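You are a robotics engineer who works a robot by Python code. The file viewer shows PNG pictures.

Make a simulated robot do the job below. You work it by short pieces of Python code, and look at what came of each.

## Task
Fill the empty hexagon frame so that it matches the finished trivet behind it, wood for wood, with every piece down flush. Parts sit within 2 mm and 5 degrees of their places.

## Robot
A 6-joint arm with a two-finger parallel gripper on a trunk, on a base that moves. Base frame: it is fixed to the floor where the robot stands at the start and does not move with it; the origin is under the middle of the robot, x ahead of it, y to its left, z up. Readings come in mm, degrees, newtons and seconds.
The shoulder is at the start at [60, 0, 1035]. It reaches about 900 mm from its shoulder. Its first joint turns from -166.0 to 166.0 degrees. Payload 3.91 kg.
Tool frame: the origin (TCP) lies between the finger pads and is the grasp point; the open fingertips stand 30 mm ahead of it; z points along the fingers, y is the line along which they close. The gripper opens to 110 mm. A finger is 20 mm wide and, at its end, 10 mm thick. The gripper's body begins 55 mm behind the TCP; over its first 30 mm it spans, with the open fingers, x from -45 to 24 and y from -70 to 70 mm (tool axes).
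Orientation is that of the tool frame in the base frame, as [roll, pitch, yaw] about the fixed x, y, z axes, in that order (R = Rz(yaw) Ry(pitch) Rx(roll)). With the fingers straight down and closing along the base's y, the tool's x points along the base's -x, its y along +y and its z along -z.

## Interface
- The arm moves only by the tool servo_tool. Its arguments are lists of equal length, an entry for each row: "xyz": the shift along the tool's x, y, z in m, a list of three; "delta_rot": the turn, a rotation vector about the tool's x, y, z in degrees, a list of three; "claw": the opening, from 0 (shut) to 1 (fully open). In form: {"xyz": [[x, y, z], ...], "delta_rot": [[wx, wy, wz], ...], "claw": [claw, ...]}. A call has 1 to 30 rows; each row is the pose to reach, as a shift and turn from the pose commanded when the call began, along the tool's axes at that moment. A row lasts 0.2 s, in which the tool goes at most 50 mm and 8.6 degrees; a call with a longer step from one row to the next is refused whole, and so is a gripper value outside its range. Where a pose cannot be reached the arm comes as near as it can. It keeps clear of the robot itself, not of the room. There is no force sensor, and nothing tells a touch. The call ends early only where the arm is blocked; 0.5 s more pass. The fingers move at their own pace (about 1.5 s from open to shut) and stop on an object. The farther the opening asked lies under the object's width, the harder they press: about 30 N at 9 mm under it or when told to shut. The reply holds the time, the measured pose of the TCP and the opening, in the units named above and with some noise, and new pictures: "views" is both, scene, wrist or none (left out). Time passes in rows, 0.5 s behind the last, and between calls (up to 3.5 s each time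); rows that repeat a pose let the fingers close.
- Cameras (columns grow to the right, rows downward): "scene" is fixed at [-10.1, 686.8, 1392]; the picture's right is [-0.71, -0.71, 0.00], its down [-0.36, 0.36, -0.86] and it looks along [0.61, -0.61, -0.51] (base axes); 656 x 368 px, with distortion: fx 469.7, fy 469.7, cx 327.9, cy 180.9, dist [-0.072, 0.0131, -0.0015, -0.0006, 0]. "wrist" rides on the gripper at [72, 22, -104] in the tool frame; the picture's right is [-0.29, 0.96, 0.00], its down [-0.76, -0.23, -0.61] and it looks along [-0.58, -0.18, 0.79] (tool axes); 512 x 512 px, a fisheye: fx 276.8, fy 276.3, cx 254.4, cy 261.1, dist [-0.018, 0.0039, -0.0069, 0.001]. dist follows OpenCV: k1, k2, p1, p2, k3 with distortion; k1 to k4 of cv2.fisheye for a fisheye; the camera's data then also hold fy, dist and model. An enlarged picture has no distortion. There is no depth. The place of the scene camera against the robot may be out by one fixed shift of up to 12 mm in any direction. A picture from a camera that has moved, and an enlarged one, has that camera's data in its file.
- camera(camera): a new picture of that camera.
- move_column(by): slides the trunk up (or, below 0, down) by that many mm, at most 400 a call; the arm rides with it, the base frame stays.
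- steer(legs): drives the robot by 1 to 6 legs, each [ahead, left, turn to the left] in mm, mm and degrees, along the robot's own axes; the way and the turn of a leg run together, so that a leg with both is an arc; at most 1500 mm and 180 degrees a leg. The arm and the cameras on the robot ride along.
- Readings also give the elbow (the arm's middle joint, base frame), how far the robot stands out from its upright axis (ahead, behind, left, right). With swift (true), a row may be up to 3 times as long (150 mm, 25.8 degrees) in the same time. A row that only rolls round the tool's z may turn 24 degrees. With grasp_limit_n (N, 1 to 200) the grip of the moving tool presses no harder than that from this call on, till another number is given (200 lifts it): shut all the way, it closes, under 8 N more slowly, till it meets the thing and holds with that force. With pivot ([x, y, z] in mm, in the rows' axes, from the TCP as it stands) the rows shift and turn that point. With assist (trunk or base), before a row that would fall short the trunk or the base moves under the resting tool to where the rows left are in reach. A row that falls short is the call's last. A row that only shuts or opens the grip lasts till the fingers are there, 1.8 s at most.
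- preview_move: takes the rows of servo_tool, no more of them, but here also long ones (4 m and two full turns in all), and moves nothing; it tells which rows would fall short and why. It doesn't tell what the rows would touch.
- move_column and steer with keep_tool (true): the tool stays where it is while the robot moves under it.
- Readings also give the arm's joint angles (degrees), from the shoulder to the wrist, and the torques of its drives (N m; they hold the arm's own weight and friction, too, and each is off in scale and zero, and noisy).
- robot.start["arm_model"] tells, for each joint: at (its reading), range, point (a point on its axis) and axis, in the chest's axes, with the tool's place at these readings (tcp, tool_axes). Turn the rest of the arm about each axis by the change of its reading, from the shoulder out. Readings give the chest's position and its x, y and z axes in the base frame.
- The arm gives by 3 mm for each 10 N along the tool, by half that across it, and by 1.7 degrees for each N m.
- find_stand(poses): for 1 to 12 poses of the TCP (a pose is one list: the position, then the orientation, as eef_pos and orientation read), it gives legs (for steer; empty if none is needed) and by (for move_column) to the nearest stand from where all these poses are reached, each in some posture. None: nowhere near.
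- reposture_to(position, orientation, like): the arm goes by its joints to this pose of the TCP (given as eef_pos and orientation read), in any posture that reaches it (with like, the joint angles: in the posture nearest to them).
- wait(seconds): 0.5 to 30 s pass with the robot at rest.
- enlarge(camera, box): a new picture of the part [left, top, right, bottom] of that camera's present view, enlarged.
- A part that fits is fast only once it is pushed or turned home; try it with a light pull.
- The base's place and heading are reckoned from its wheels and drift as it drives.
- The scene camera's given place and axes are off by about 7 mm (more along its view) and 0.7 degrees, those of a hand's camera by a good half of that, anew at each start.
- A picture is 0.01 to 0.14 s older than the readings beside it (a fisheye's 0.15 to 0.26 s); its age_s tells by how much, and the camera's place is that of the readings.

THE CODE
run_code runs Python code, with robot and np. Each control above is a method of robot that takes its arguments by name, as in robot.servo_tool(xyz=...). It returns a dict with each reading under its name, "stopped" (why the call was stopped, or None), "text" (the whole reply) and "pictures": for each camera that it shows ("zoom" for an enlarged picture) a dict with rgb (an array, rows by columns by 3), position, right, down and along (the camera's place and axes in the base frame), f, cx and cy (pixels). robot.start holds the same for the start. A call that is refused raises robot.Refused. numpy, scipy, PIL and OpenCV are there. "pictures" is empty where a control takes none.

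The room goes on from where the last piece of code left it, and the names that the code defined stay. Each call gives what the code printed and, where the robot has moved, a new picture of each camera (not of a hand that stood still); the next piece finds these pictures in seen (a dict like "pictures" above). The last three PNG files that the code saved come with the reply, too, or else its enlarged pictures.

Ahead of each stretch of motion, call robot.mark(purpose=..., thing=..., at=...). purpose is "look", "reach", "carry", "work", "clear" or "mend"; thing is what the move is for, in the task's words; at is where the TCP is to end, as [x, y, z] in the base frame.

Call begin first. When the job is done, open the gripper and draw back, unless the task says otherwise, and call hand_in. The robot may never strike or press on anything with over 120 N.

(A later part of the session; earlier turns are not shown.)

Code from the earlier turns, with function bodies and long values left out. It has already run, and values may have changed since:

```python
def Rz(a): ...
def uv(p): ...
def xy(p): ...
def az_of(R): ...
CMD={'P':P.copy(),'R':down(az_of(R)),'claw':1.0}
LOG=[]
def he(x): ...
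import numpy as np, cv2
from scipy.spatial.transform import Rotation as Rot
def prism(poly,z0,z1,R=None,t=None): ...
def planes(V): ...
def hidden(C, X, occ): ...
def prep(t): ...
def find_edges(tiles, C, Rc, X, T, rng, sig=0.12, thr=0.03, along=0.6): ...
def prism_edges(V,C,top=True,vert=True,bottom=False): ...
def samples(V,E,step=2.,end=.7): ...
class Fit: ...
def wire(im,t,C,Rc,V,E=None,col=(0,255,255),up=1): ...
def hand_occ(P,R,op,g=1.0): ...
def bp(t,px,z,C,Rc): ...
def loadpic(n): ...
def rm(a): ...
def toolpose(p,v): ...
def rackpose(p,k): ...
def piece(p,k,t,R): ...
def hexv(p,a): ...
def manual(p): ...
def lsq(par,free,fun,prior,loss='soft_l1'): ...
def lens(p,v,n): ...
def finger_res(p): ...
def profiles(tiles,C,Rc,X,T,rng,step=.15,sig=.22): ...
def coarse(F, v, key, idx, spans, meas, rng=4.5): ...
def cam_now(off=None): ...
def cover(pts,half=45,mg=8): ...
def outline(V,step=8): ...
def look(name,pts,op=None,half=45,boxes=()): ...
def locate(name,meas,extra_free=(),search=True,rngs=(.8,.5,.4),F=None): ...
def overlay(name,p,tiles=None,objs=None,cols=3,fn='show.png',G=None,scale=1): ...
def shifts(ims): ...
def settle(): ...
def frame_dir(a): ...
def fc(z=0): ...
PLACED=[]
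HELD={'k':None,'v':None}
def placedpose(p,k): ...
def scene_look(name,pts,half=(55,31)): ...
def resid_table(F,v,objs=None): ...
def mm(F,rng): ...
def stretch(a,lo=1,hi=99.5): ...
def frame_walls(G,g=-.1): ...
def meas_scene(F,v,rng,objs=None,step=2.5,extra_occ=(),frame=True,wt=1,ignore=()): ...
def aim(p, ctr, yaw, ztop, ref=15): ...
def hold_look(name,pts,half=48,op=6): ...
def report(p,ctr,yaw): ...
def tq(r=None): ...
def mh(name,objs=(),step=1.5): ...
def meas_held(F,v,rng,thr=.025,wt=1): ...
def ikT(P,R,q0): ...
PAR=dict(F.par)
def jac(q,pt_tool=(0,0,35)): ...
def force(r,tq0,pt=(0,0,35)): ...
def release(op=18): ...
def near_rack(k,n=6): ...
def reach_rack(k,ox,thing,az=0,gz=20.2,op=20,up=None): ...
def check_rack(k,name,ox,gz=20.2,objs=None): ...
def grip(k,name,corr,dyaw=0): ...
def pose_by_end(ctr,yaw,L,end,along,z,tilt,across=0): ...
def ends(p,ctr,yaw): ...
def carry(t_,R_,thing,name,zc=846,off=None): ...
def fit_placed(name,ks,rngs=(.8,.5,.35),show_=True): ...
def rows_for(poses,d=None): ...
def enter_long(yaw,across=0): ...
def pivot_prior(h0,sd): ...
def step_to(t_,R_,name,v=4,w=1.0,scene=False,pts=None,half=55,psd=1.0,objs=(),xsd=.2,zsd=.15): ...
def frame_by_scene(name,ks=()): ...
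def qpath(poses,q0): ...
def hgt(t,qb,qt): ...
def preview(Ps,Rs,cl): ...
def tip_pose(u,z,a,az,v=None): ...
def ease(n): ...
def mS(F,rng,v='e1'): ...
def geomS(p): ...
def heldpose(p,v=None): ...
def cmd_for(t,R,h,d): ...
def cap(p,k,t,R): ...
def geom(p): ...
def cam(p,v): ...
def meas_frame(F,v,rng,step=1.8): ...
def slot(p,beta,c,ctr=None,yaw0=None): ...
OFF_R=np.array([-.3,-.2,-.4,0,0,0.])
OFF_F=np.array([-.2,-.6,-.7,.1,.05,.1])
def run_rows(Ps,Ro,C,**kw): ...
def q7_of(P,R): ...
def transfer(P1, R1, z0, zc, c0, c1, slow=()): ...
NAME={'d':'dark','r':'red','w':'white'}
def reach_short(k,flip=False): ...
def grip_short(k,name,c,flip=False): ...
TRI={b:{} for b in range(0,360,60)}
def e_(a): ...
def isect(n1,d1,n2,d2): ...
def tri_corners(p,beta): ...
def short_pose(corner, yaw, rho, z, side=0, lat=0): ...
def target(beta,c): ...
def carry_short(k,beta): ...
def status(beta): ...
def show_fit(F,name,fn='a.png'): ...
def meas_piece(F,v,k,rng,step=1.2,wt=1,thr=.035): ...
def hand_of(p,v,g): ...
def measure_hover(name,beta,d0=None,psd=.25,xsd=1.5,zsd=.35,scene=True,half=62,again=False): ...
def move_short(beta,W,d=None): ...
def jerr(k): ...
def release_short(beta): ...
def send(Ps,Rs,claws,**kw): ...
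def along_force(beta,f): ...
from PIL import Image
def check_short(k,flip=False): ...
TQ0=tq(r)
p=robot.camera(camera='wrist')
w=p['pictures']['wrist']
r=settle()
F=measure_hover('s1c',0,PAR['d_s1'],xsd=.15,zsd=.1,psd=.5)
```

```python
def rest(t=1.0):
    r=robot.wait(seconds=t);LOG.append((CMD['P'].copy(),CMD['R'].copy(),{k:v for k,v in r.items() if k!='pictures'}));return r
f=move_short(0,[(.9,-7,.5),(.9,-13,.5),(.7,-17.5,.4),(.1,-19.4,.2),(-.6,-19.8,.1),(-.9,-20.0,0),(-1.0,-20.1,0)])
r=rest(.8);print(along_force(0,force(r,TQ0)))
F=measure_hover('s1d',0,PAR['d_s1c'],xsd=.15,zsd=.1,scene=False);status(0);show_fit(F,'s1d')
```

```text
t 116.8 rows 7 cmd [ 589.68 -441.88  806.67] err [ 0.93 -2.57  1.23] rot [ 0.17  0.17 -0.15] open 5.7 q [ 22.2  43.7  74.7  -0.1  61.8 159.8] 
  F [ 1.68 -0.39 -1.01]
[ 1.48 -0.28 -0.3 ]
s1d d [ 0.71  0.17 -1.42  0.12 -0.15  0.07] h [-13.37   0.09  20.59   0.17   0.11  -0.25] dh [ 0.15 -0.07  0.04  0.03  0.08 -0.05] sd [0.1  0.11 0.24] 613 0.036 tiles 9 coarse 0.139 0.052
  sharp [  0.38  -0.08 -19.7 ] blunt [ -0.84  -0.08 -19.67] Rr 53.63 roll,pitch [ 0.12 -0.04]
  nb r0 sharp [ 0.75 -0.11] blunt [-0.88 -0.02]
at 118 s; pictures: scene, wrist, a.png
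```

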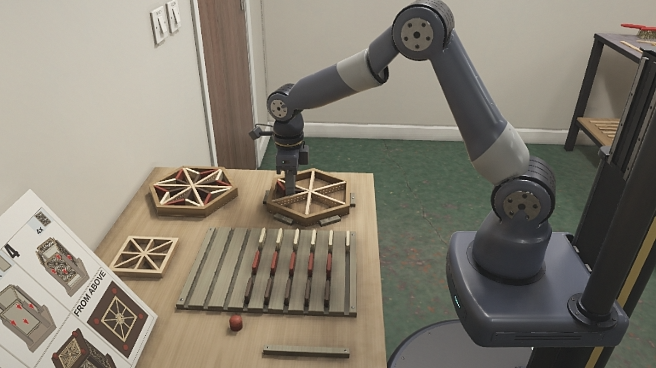

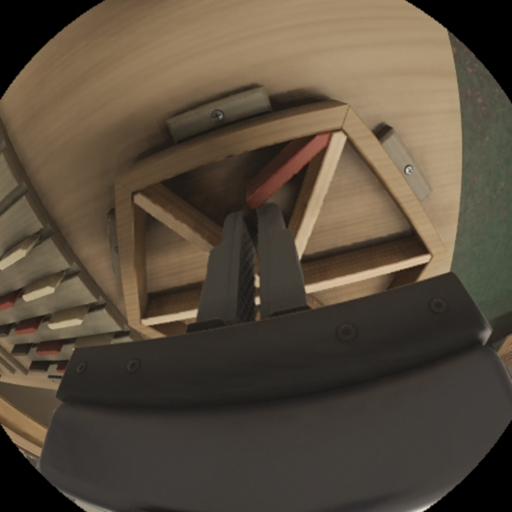

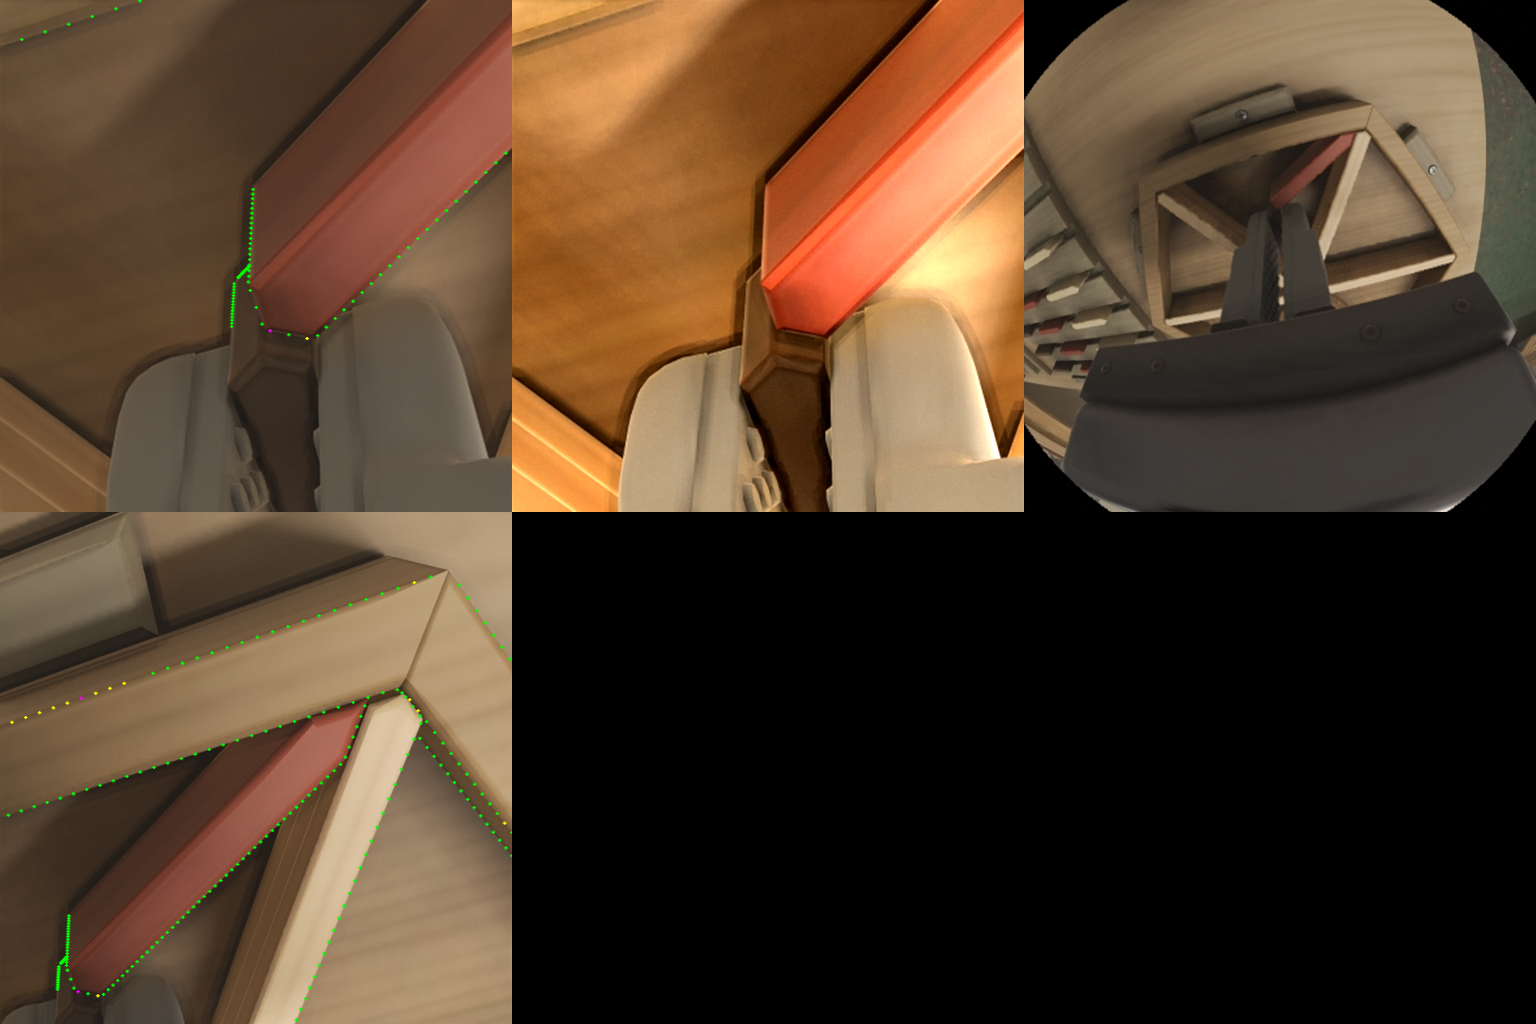

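```python
def set_down(beta,dz):
    P=CMD['P']+[0,0,-dz];r=send([P,P],[CMD['R']]*2,[0,0],views='none');print('  F',force(r,TQ0));return r
set_down(0,.9)
release_short(0)
k='w0';r=reach_short(k);r=settle()
F,c,name=check_short(k);print('corr',c)
show_fit(F,name)
T=scene_look('chk0',[fc(785)]);Image.fromarray(T['tiles'][0]['rgb']).save('b.png')
```

```text
t 118.1 rows 2 cmd [ 589.68 -441.88  805.77] err [ 0.96 -1.79 -0.57] rot [ 0.17  0.17 -0.25] open 5.7 q [ 22.2  43.9  74.6  -0.1  61.8 159.9] 
  F [0.85 0.19 2.35]
t 118.7 rows 1 cmd [ 589.68 -441.88  805.77] err [-0.47 -2.93 -1.87] rot [ 0.17  0.27 -0.25] open 9.8 q [ 22.2  44.   74.7  -0.2  61.7 159.9] 
  F after [0.19 0.   0.03]
t 123.4 rows 21 cmd [ 450.67 -249.88  805.29] err [-0.52 -0.55  0.01] rot [ 0.2  -0.2  -0.12] open 17.6 q [ -0.3  22.4 110.8   0.3  46.6  91.8] 
g_w0 off [-2.06  0.32 -0.7   0.1  -0.09 -0.17] sd [0.06 0.1  0.15 0.12 0.12 0.04] n,med 175 0.051 ('coarse', array([-1.6,  0.4,  0. ,  0. ]), np.float64(0.217), np.float64(0.048))
corr [ 1.76 -0.52  0.3 ]
at 124 s; pictures: scene, wrist, a.png, b.png
```

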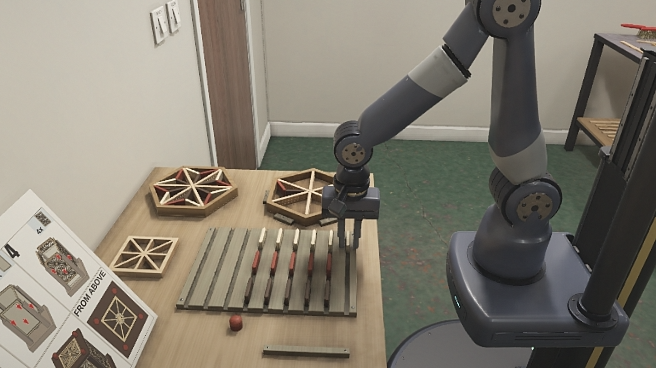

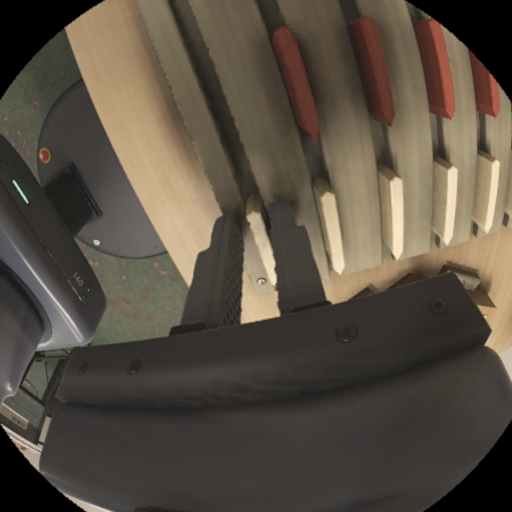

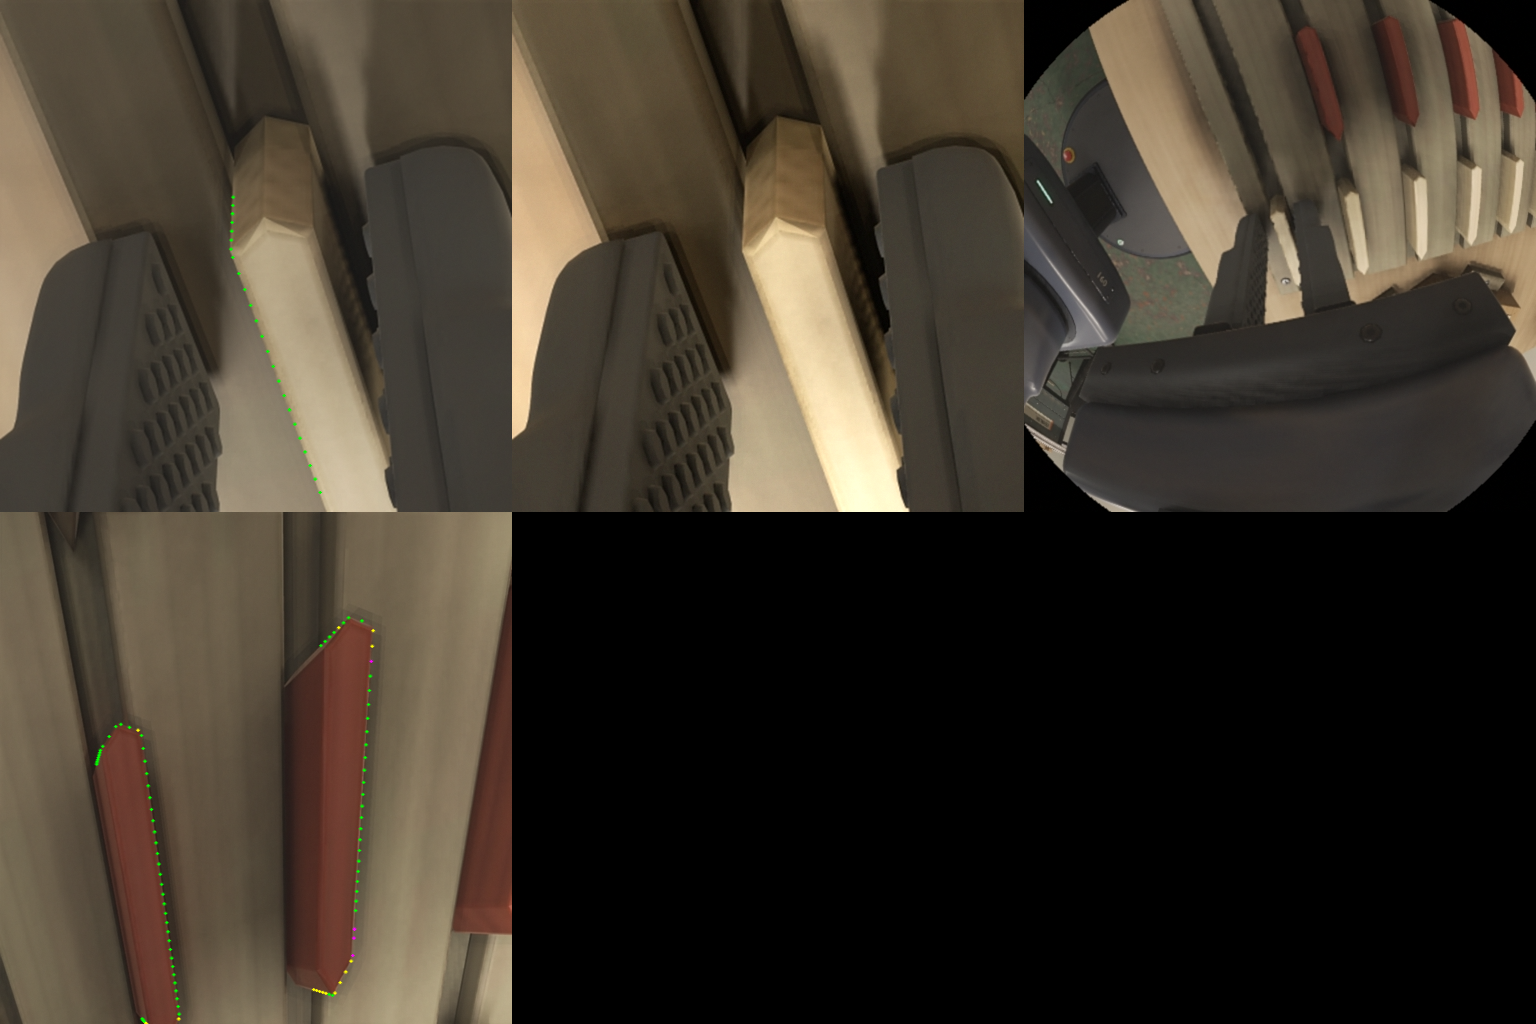

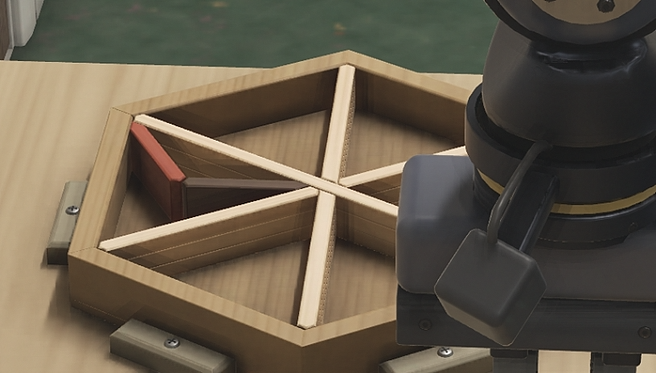

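```python
def Ry(a): return Rot.from_euler('y',a,degrees=True).as_matrix()
def short_pose(corner,yaw,rho,z,side=0,lat=0,tilt=0):
    # bottom of the sharp tip rho from its corner and z over the rim; blunt end swung by 'side' mm (ccw +) and raised by 'tilt' degrees
    R=Rz(yaw+np.degrees(side/PAR['Ls']))@Ry(-tilt);S=corner+rho*e_(yaw)+lat*e_(yaw+90);S[2]=PAR['zf']+z
    return S-R@[-PAR['Ls']/2,0,-20.3],R
def away(beta,c):
    # sign of 'side' that swings the blunt end away from the one piece already there
    o=list(TRI[beta])[0];co,yaw,_=target(beta,c);c2=target(beta,o)[0];return -np.sign((c2-co)@e_(yaw+90))
def entry(beta,c):
    n=len(TRI[beta]);return [(1.9,0,0),(1.8,1.8*away(beta,c) if n==1 else 0,0),(2.0,0,5)][n]
def carry_short(k,beta):
    co,yaw,_=target(beta,k[0]);rho,side,tilt=entry(beta,k[0])
    Pn,Rn=cmd_for(*short_pose(co,yaw,rho,2.4,side,0,tilt),PAR['h'],OFF_F)
    Pe,_=cmd_for(*short_pose(co,yaw,0,-20.4),PAR['h'],OFF_F)
    robot.mark(purpose='carry',thing=NAME[k[0]]+' short piece into its triangle',at=[float(a) for a in xy(Pe)])
    return transfer(Pn,Rn,12,842,0,0)
OFF_F[:]=[.1,-.3,-1.6,0,.1,.1];OFF_R[:3]=[-1.3,.6,-.5]
r=grip_short(k,name,c+[0,-.3,0])
r=carry_short(k,0);r=settle();TQ0=tq(r)
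F=measure_hover('s2',0);status(0);show_fit(F,'s2')
```

```text
t 124.6 rows 2 cmd [ 452.44 -250.7   805.29] err [-1.49 -0.04  0.61] rot [ 0.1  -0.2  -0.02] open 6.0 q [ -0.2  22.7 110.3   0.2  46.9  91.8] 
t 130.1 rows 26 cmd [ 612.58 -426.72  831.47] err [-0.05 -2.35 -0.07] rot [ 0.22  0.08 -0.28] open 6.0 q [ 18.   44.5  68.5  -5.   68.3 -74.4] 
s2 d [ 0.71 -0.18 -1.12  0.02  0.18  0.1 ] h [-12.67   0.07  19.64   0.13  -0.08  -0.22] dh [-0.13 -0.11 -0.24  0.01 -0.08  0.  ] sd [0.08 0.16 0.23] 1311 0.039 tiles 11 coarse 0.177 0.049
  sharp [1.05 0.31 3.13] blunt [-0.62  0.42  7.64] Rr 53.88 roll,pitch [-0.06 -4.94]
  nb r0 sharp [ 0.72 -0.24] blunt [-0.73 -0.08]
  nb d0 sharp [-0.08  0.26] blunt [-1.27 -0.5 ]
at 131 s; pictures: scene, wrist, a.png
```

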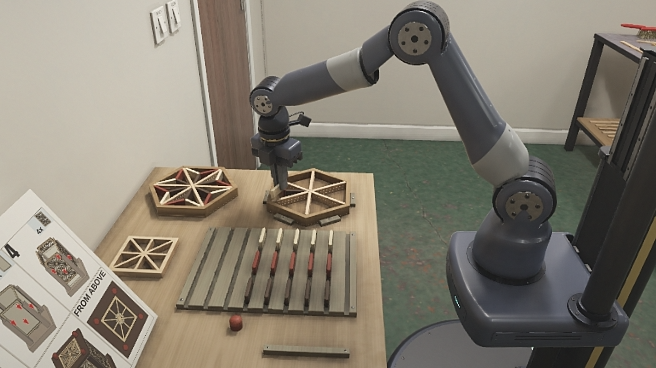

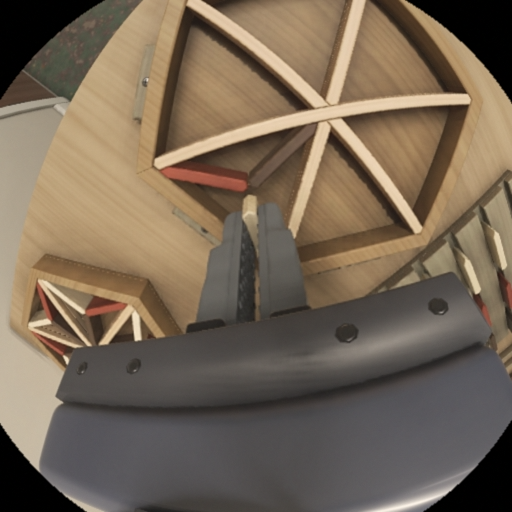

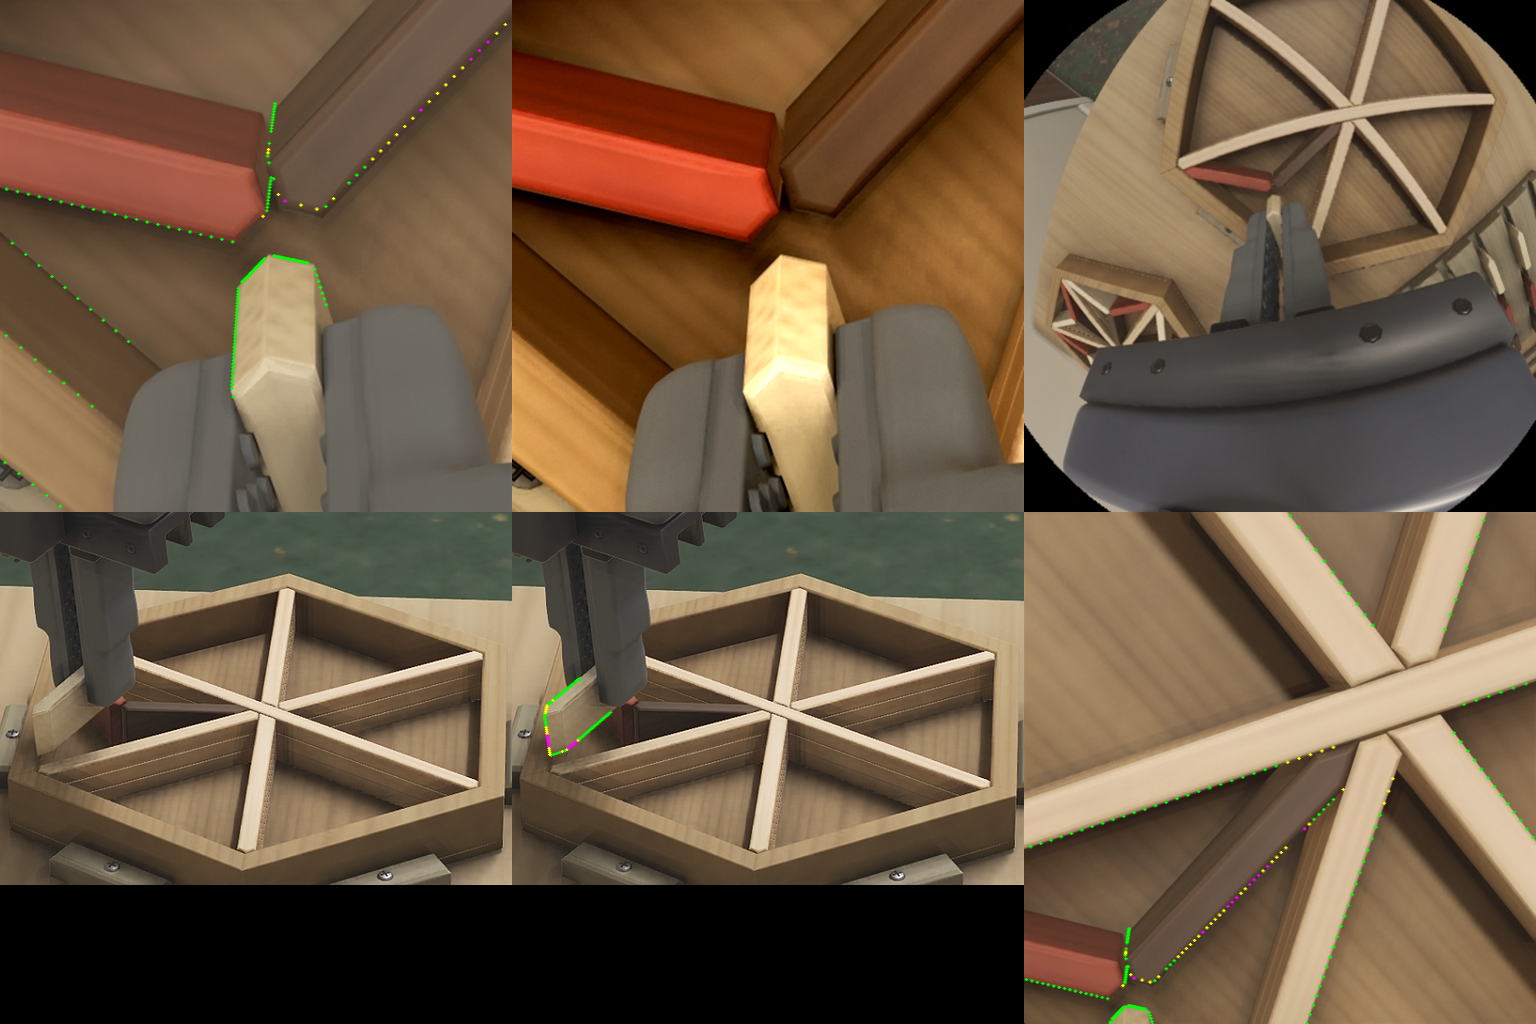

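```python
print([np.round(PAR['p_'+o],2) for o in ('L0','L1','L2')])
f=move_short(0,[(1.8,0,0,0,5),(1.6,-3.3,0,0,5),(.3,-3.9,0,0,5),(-.7,-4.1,0,0,5),(-.7,-4.5,0,0,3.4),(-.6,-5.2,0,0,1.6),(-.5,-6,0,0,.6),(-.5,-6.2,0,0,.4)])
r=rest(.8);print(along_force(0,force(r,TQ0)))
F=measure_hover('s2b',0,PAR['d_s2'],xsd=.15,zsd=.1,psd=.5);status(0);show_fit(F,'s2b')
```

```text
[array([ 543.65, -441.57,   29.98,   -0.75,   -0.  ,    0.  ]), array([ 543.74, -441.81,  149.65,   -0.74,    0.  ,    0.  ]), array([ 543.64, -441.7 ,   89.79,   -0.73,   -0.  ,   -0.  ])]
t 132.5 rows 8 cmd [ 611.33 -428.03  819.22] err [ 0.21 -1.1   0.68] rot [-0.28  0.09 -0.06] open 6.0 q [ 19.7  44.6  70.6  -0.7  64.8 -77.7] 
  F [-0.38  0.15  2.07]
[0.11 0.12 0.6 ]
s2b d [-0.5  -0.76 -1.11 -0.33  0.27 -0.28] h [-12.66   0.04  19.62   0.13  -0.13  -0.17] dh [ 0.01 -0.03 -0.02 -0.   -0.06  0.05] sd [0.1  0.1  0.34] 1199 0.033 tiles 14 coarse 0.188 0.045
  sharp [ 1.01 -0.28 -6.39] blunt [-0.43 -0.68 -5.75] Rr 53.84 roll,pitch [ 0.09 -0.7 ]
  nb r0 sharp [ 0.43 -0.05] blunt [-0.9   0.07]
  nb d0 sharp [0.3 0.1] blunt [-0.84 -0.32]
at 133 s; pictures: scene, wrist, a.png
```

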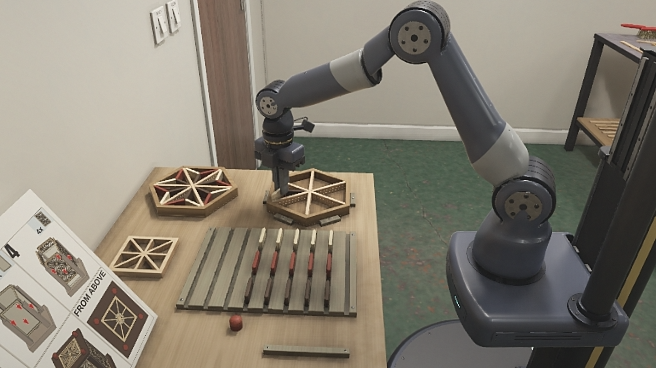

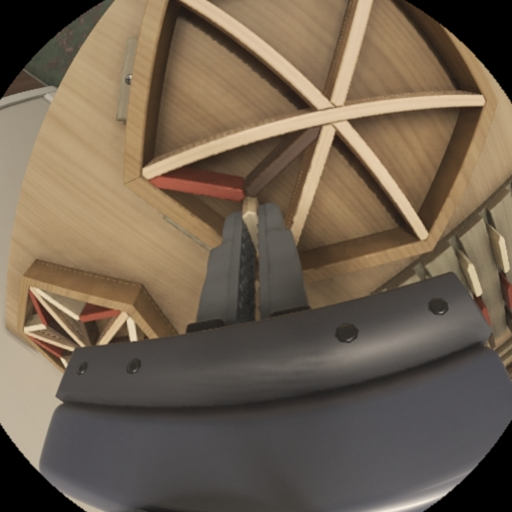

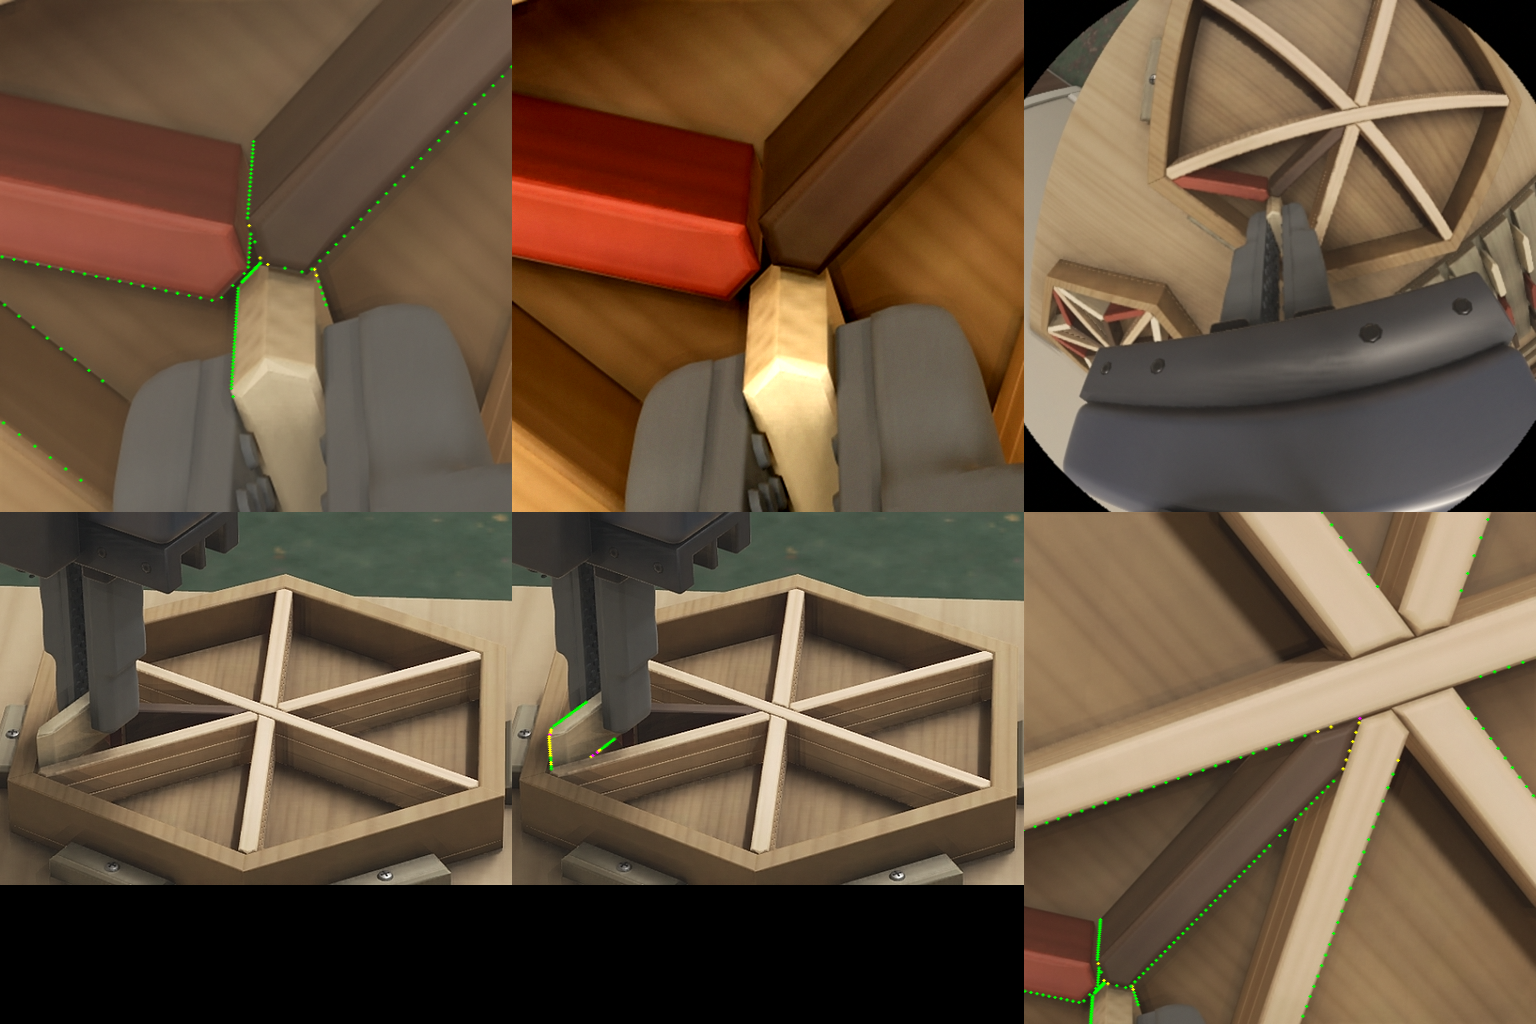

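```python
f=move_short(0,[(-.4,-9,0,0,.1),(-.3,-14,0,0,0),(-.3,-18,0,0,0),(-.3,-20,0,0,0),(-.3,-20.7,0,0,0),(-.3,-20.8,0,0,0)],PAR['d_s2'])
r=rest(.6);print(along_force(0,force(r,TQ0)))
F=measure_hover('s2c',0,PAR['d_s2b'],xsd=.15,zsd=.1,psd=.5,scene=False);status(0);show_fit(F,'s2c')
```

```text
t 134.6 rows 6 cmd [ 611.09 -428.22  804.34] err [ 0.64 -1.74  1.26] rot [-0.06 -0.04 -0.21] open 6.0 q [ 20.   45.7  71.4  -0.1  62.7 -78.3] 
  F [-0.32 -0.06  1.38]
[ 0.17 -0.08  0.88]
s2c d [-0.31 -1.08 -0.34 -0.19  0.08 -0.3 ] h [-12.66   0.04  19.62   0.13  -0.14  -0.17] dh [ 0.  0. -0. -0. -0.  0.] sd [0.14 0.15 0.49] 1001 0.028 tiles 14 coarse 0.193 0.049
  sharp [  1.16   0.01 -20.11] blunt [ -0.27  -0.35 -19.99] Rr 53.84 roll,pitch [ 0.19 -0.13]
  nb r0 sharp [ 0.23 -0.15] blunt [-1.08  0.15]
  nb d0 sharp [0.38 0.01] blunt [-0.77 -0.26]
at 135 s; pictures: scene, wrist, a.png
```

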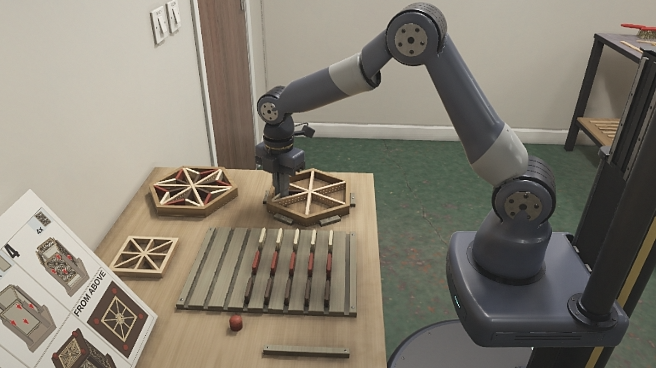

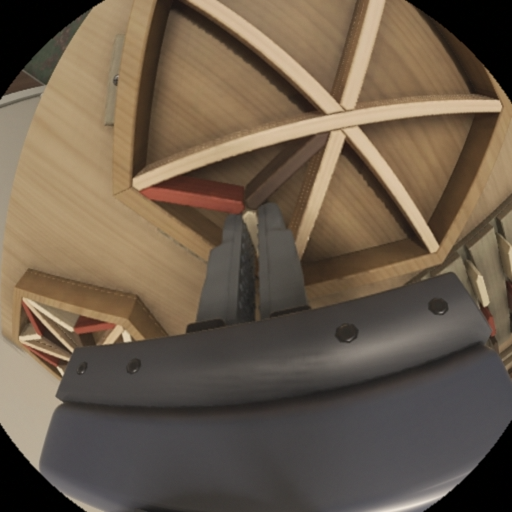

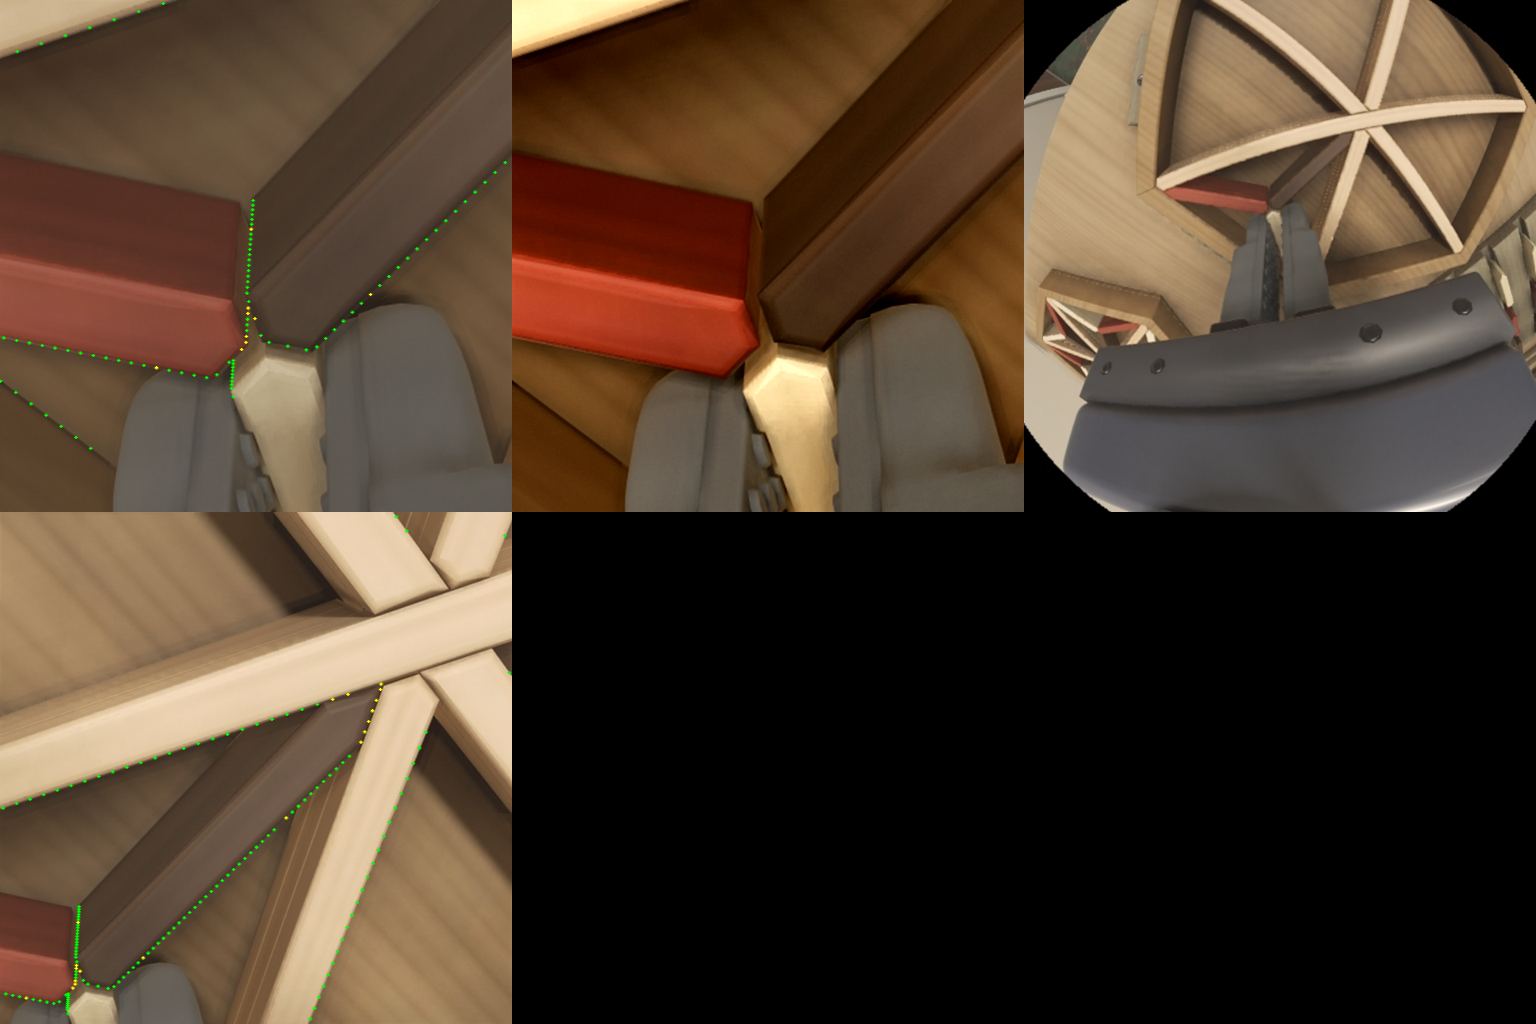

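```python
def release_short(beta,measured=True):
    k=HELD['k'];co,yaw,_=target(beta,k[0]);t,R=heldpose(PAR) if measured else short_pose(co,yaw,.4,0)
    PAR['p_'+k]=np.array([t[0],t[1],az_of(R),-.75,0,0]);PLACED.append(k);TRI[beta][k[0]]=k;HELD['k']=None
    robot.mark(purpose='clear',thing=NAME[k[0]]+' short piece, seated',at=[float(a) for a in xy(CMD['P']+[0,0,28])])
    r=send([CMD['P']],[CMD['R']],[10.2/110],views='none');print('  F after',force(r,TQ0));return r
def fetch(k,flip=False):
    r=reach_short(k,flip);r=settle();F,c,name=check_short(k,flip);print('corr',c);show_fit(F,name)
    T=scene_look('chk0',[fc(785)]);Image.fromarray(T['tiles'][0]['rgb']).save('b.png');return c,name
release_short(0)
k='w5';c,name=fetch(k,True)
```

```text
t 135.8 rows 1 cmd [ 611.09 -428.22  804.34] err [ 0.36 -1.76  1.66] rot [-0.01  0.05 -0.21] open 9.7 q [ 20.   45.7  71.4  -0.1  62.8 -78.2] 
  F after [-0.12 -0.06  1.02]
t 138.9 rows 15 cmd [ 632.11 -251.2   805.39] err [ 2.   -1.91  0.21] rot [ 0.    0.4  -0.22] open 17.5 q [  0.4  45.1  72.5   0.1  62.7 -88.6] 
g_w5 off [ 0.42  0.64 -0.92 -0.09  0.32 -0.16] sd [0.03 0.1  0.11 0.1  0.05 0.04] n,med 235 0.031 ('coarse', array([ 2.  , -0.4 ,  0.8 , -0.33]), np.float64(0.239), np.float64(0.038))
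corr [-1.72 -0.04  0.41]
at 139 s; pictures: scene, wrist, a.png, b.png
```

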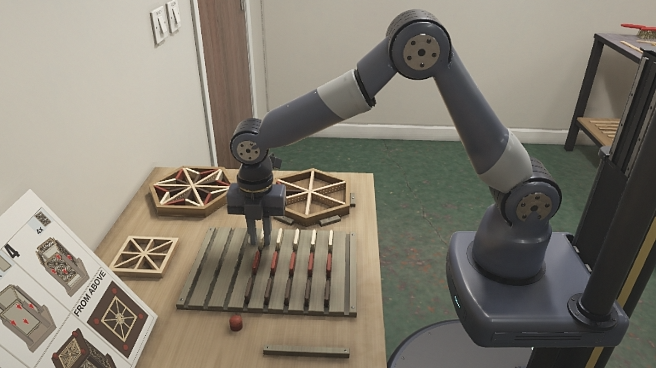

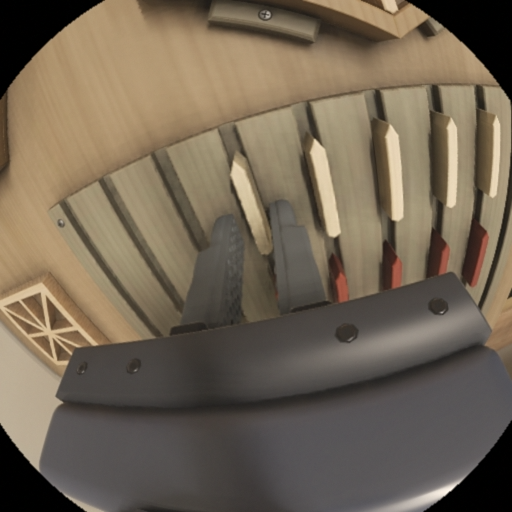

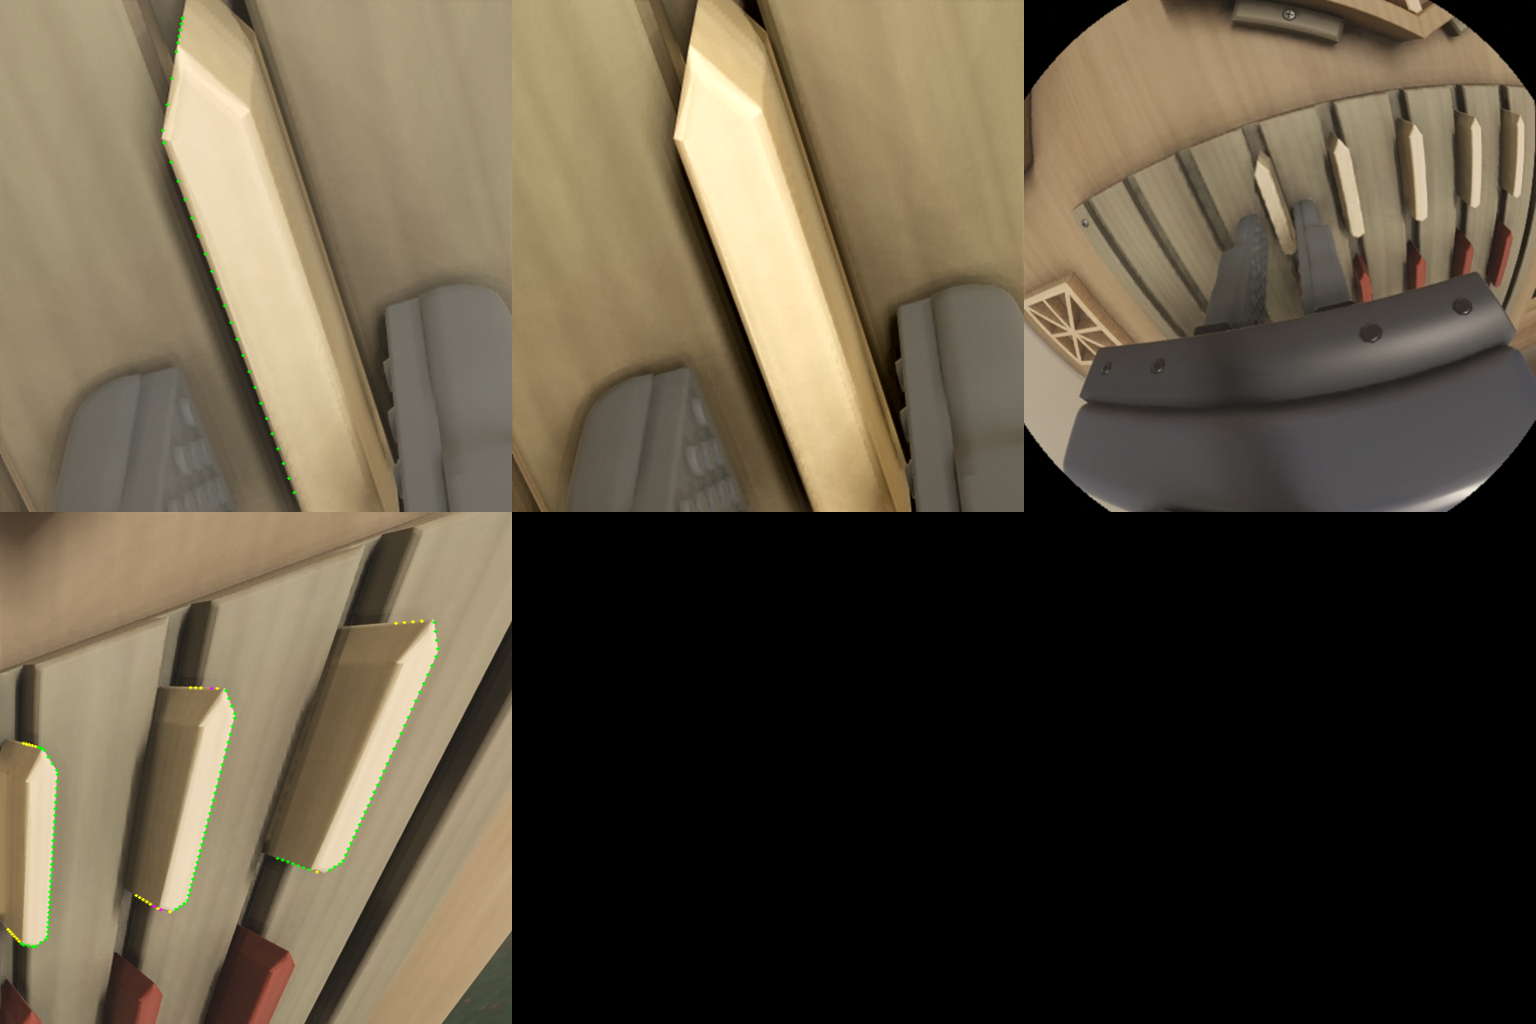

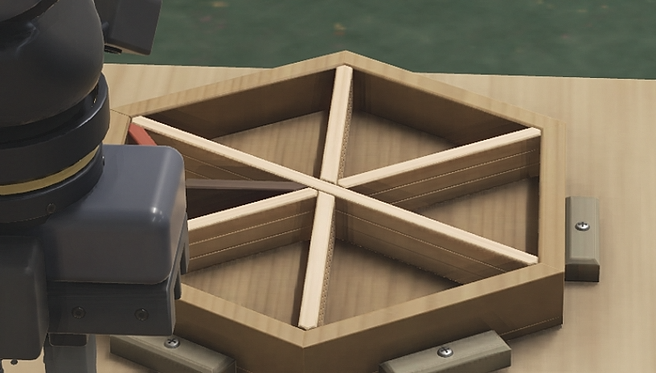

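```python
r=grip_short(k,name,c,True)
r=carry_short(k,60);r=settle();TQ0=tq(r)
F=measure_hover('s3',60);status(60);show_fit(F,'s3')
```

```text
t 140.1 rows 2 cmd [ 630.39 -251.24  805.39] err [ 0.48 -2.18  0.31] rot [ 0.    0.4  -0.22] open 5.9 q [  0.5  44.7  73.    0.   62.5 -88.6] 
t 145.8 rows 26 cmd [ 567.38 -378.5   828.17] err [ 0.05 -0.82  0.23] rot [0.03 0.25 0.1 ] open 5.9 q [15.9 36.4 83.2  0.1 60.4 45.8] 
s3 d [-0.59 -0.03 -1.61  0.08  0.33 -0.13] h [11.98  0.12 19.93  0.09  0.06 -0.26] dh [-0.79 -0.06  0.12 -0.03  0.06 -0.04] sd [0.07 0.21 0.21] 783 0.033 tiles 6 coarse 0.192 0.055
  sharp [ 1.86 -0.56  2.42] blunt [ 1.23 -0.69  2.19] Rr 53.03 roll,pitch [-0.14  0.25]
at 146 s; pictures: scene, wrist, a.png
```

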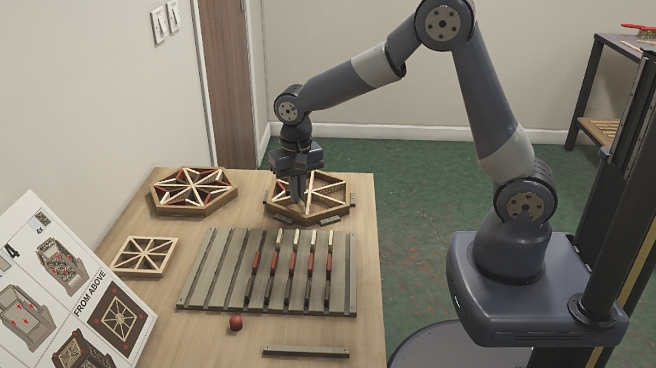

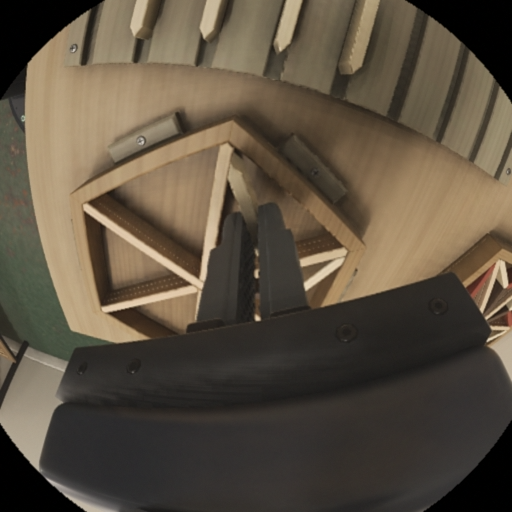

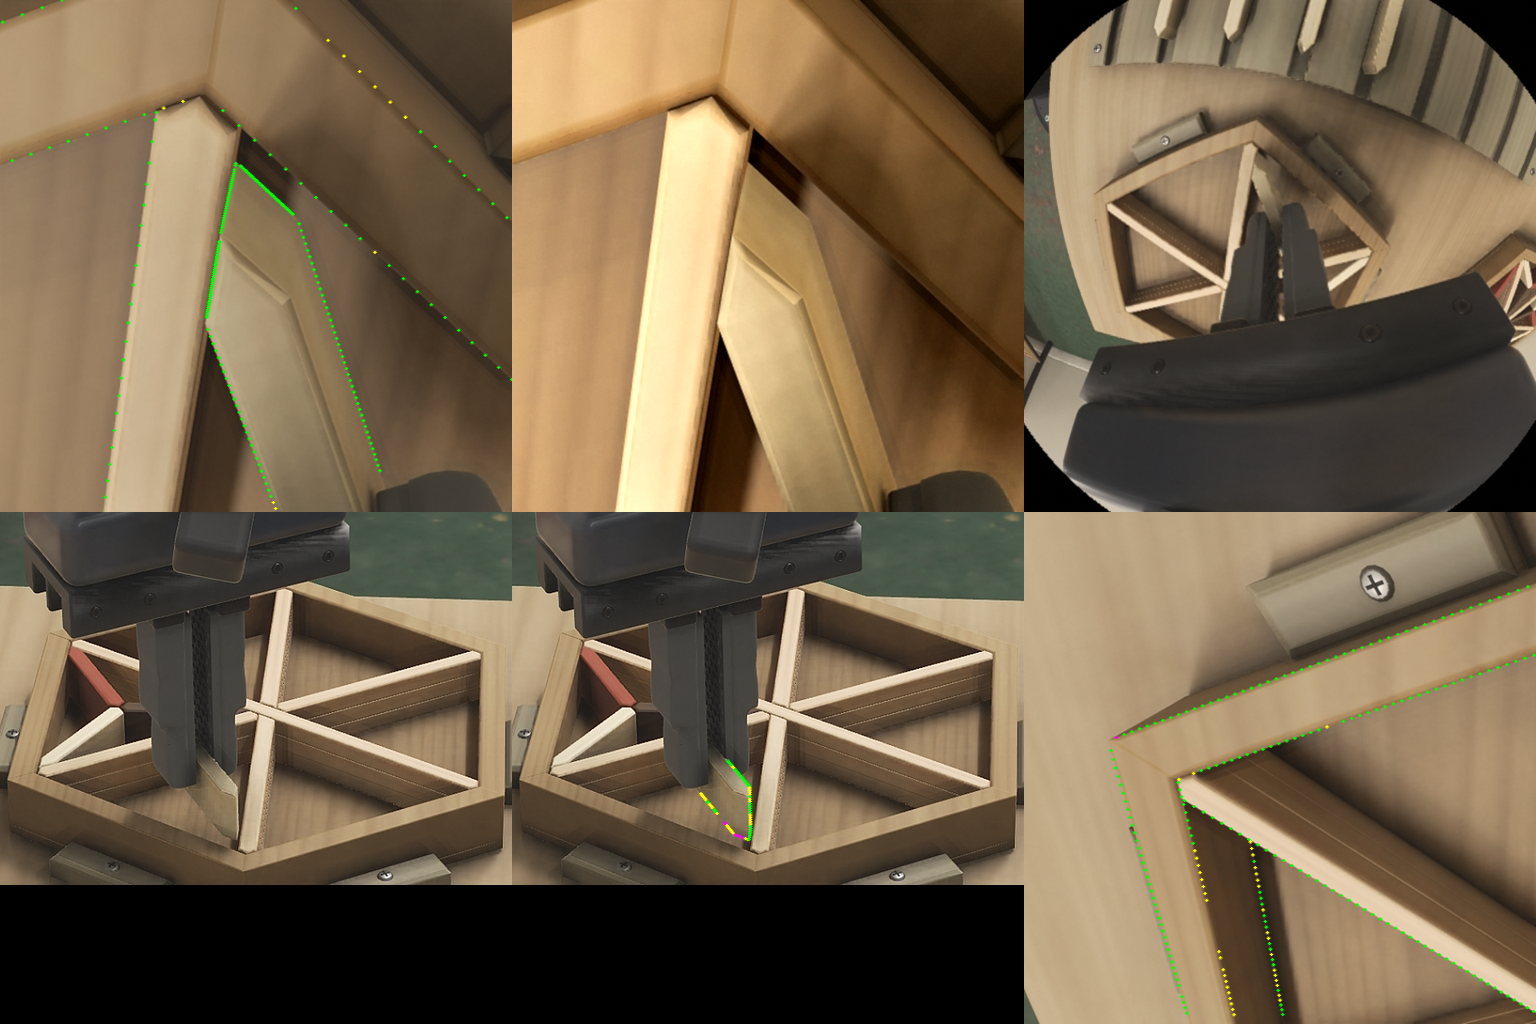

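```python
def lower12(beta,name,push=-1.0,zend=-20.8):
    rho,s,_=entry(beta,HELD['k'][0])
    f=move_short(beta,[(rho,0,s),(rho,-3,s),(rho,-8,s),(rho-.1,-13.5,s),(rho-.5,-17.6,s*.9),(.4,-19.3,s*.55),(-.5,-19.7,s*.15),(push,-20.0,0),(push,zend+.1,0),(push,zend,0)])
    r=rest(.6);print('along,lat,z force',along_force(beta,force(r,TQ0)))
    F=measure_hover(name+'e',beta,PAR['d_'+name],xsd=.15,zsd=.1,psd=.4,scene=False);status(beta);show_fit(F,name+'e');return F
F=lower12(60,'s3')
```

```text
t 148.4 rows 10 cmd [ 566.37 -375.59  805.12] err [ 0.12 -1.94 -0.42] rot [ 0.15  0.14 -0.03] open 5.9 q [15.7 38.1 85.   0.2 56.5 45.9] 
  F [ 0.68 -0.84  2.83]
along,lat,z force [1.16 0.45 1.84]
s3e d [-0.51 -0.9  -1.52  0.2   0.31 -0.34] h [11.91  0.08 19.87  0.03  0.22 -0.26] dh [-0.07 -0.04 -0.05 -0.06  0.15 -0.  ] sd [0.09 0.11 0.35] 531 0.021 tiles 7 coarse 0.182 0.049
  sharp [  0.02  -0.02 -20.52] blunt [ -0.77  -0.23 -20.75] Rr 53.20 roll,pitch [0.14 0.25]
at 149 s; pictures: scene, wrist, a.png
```

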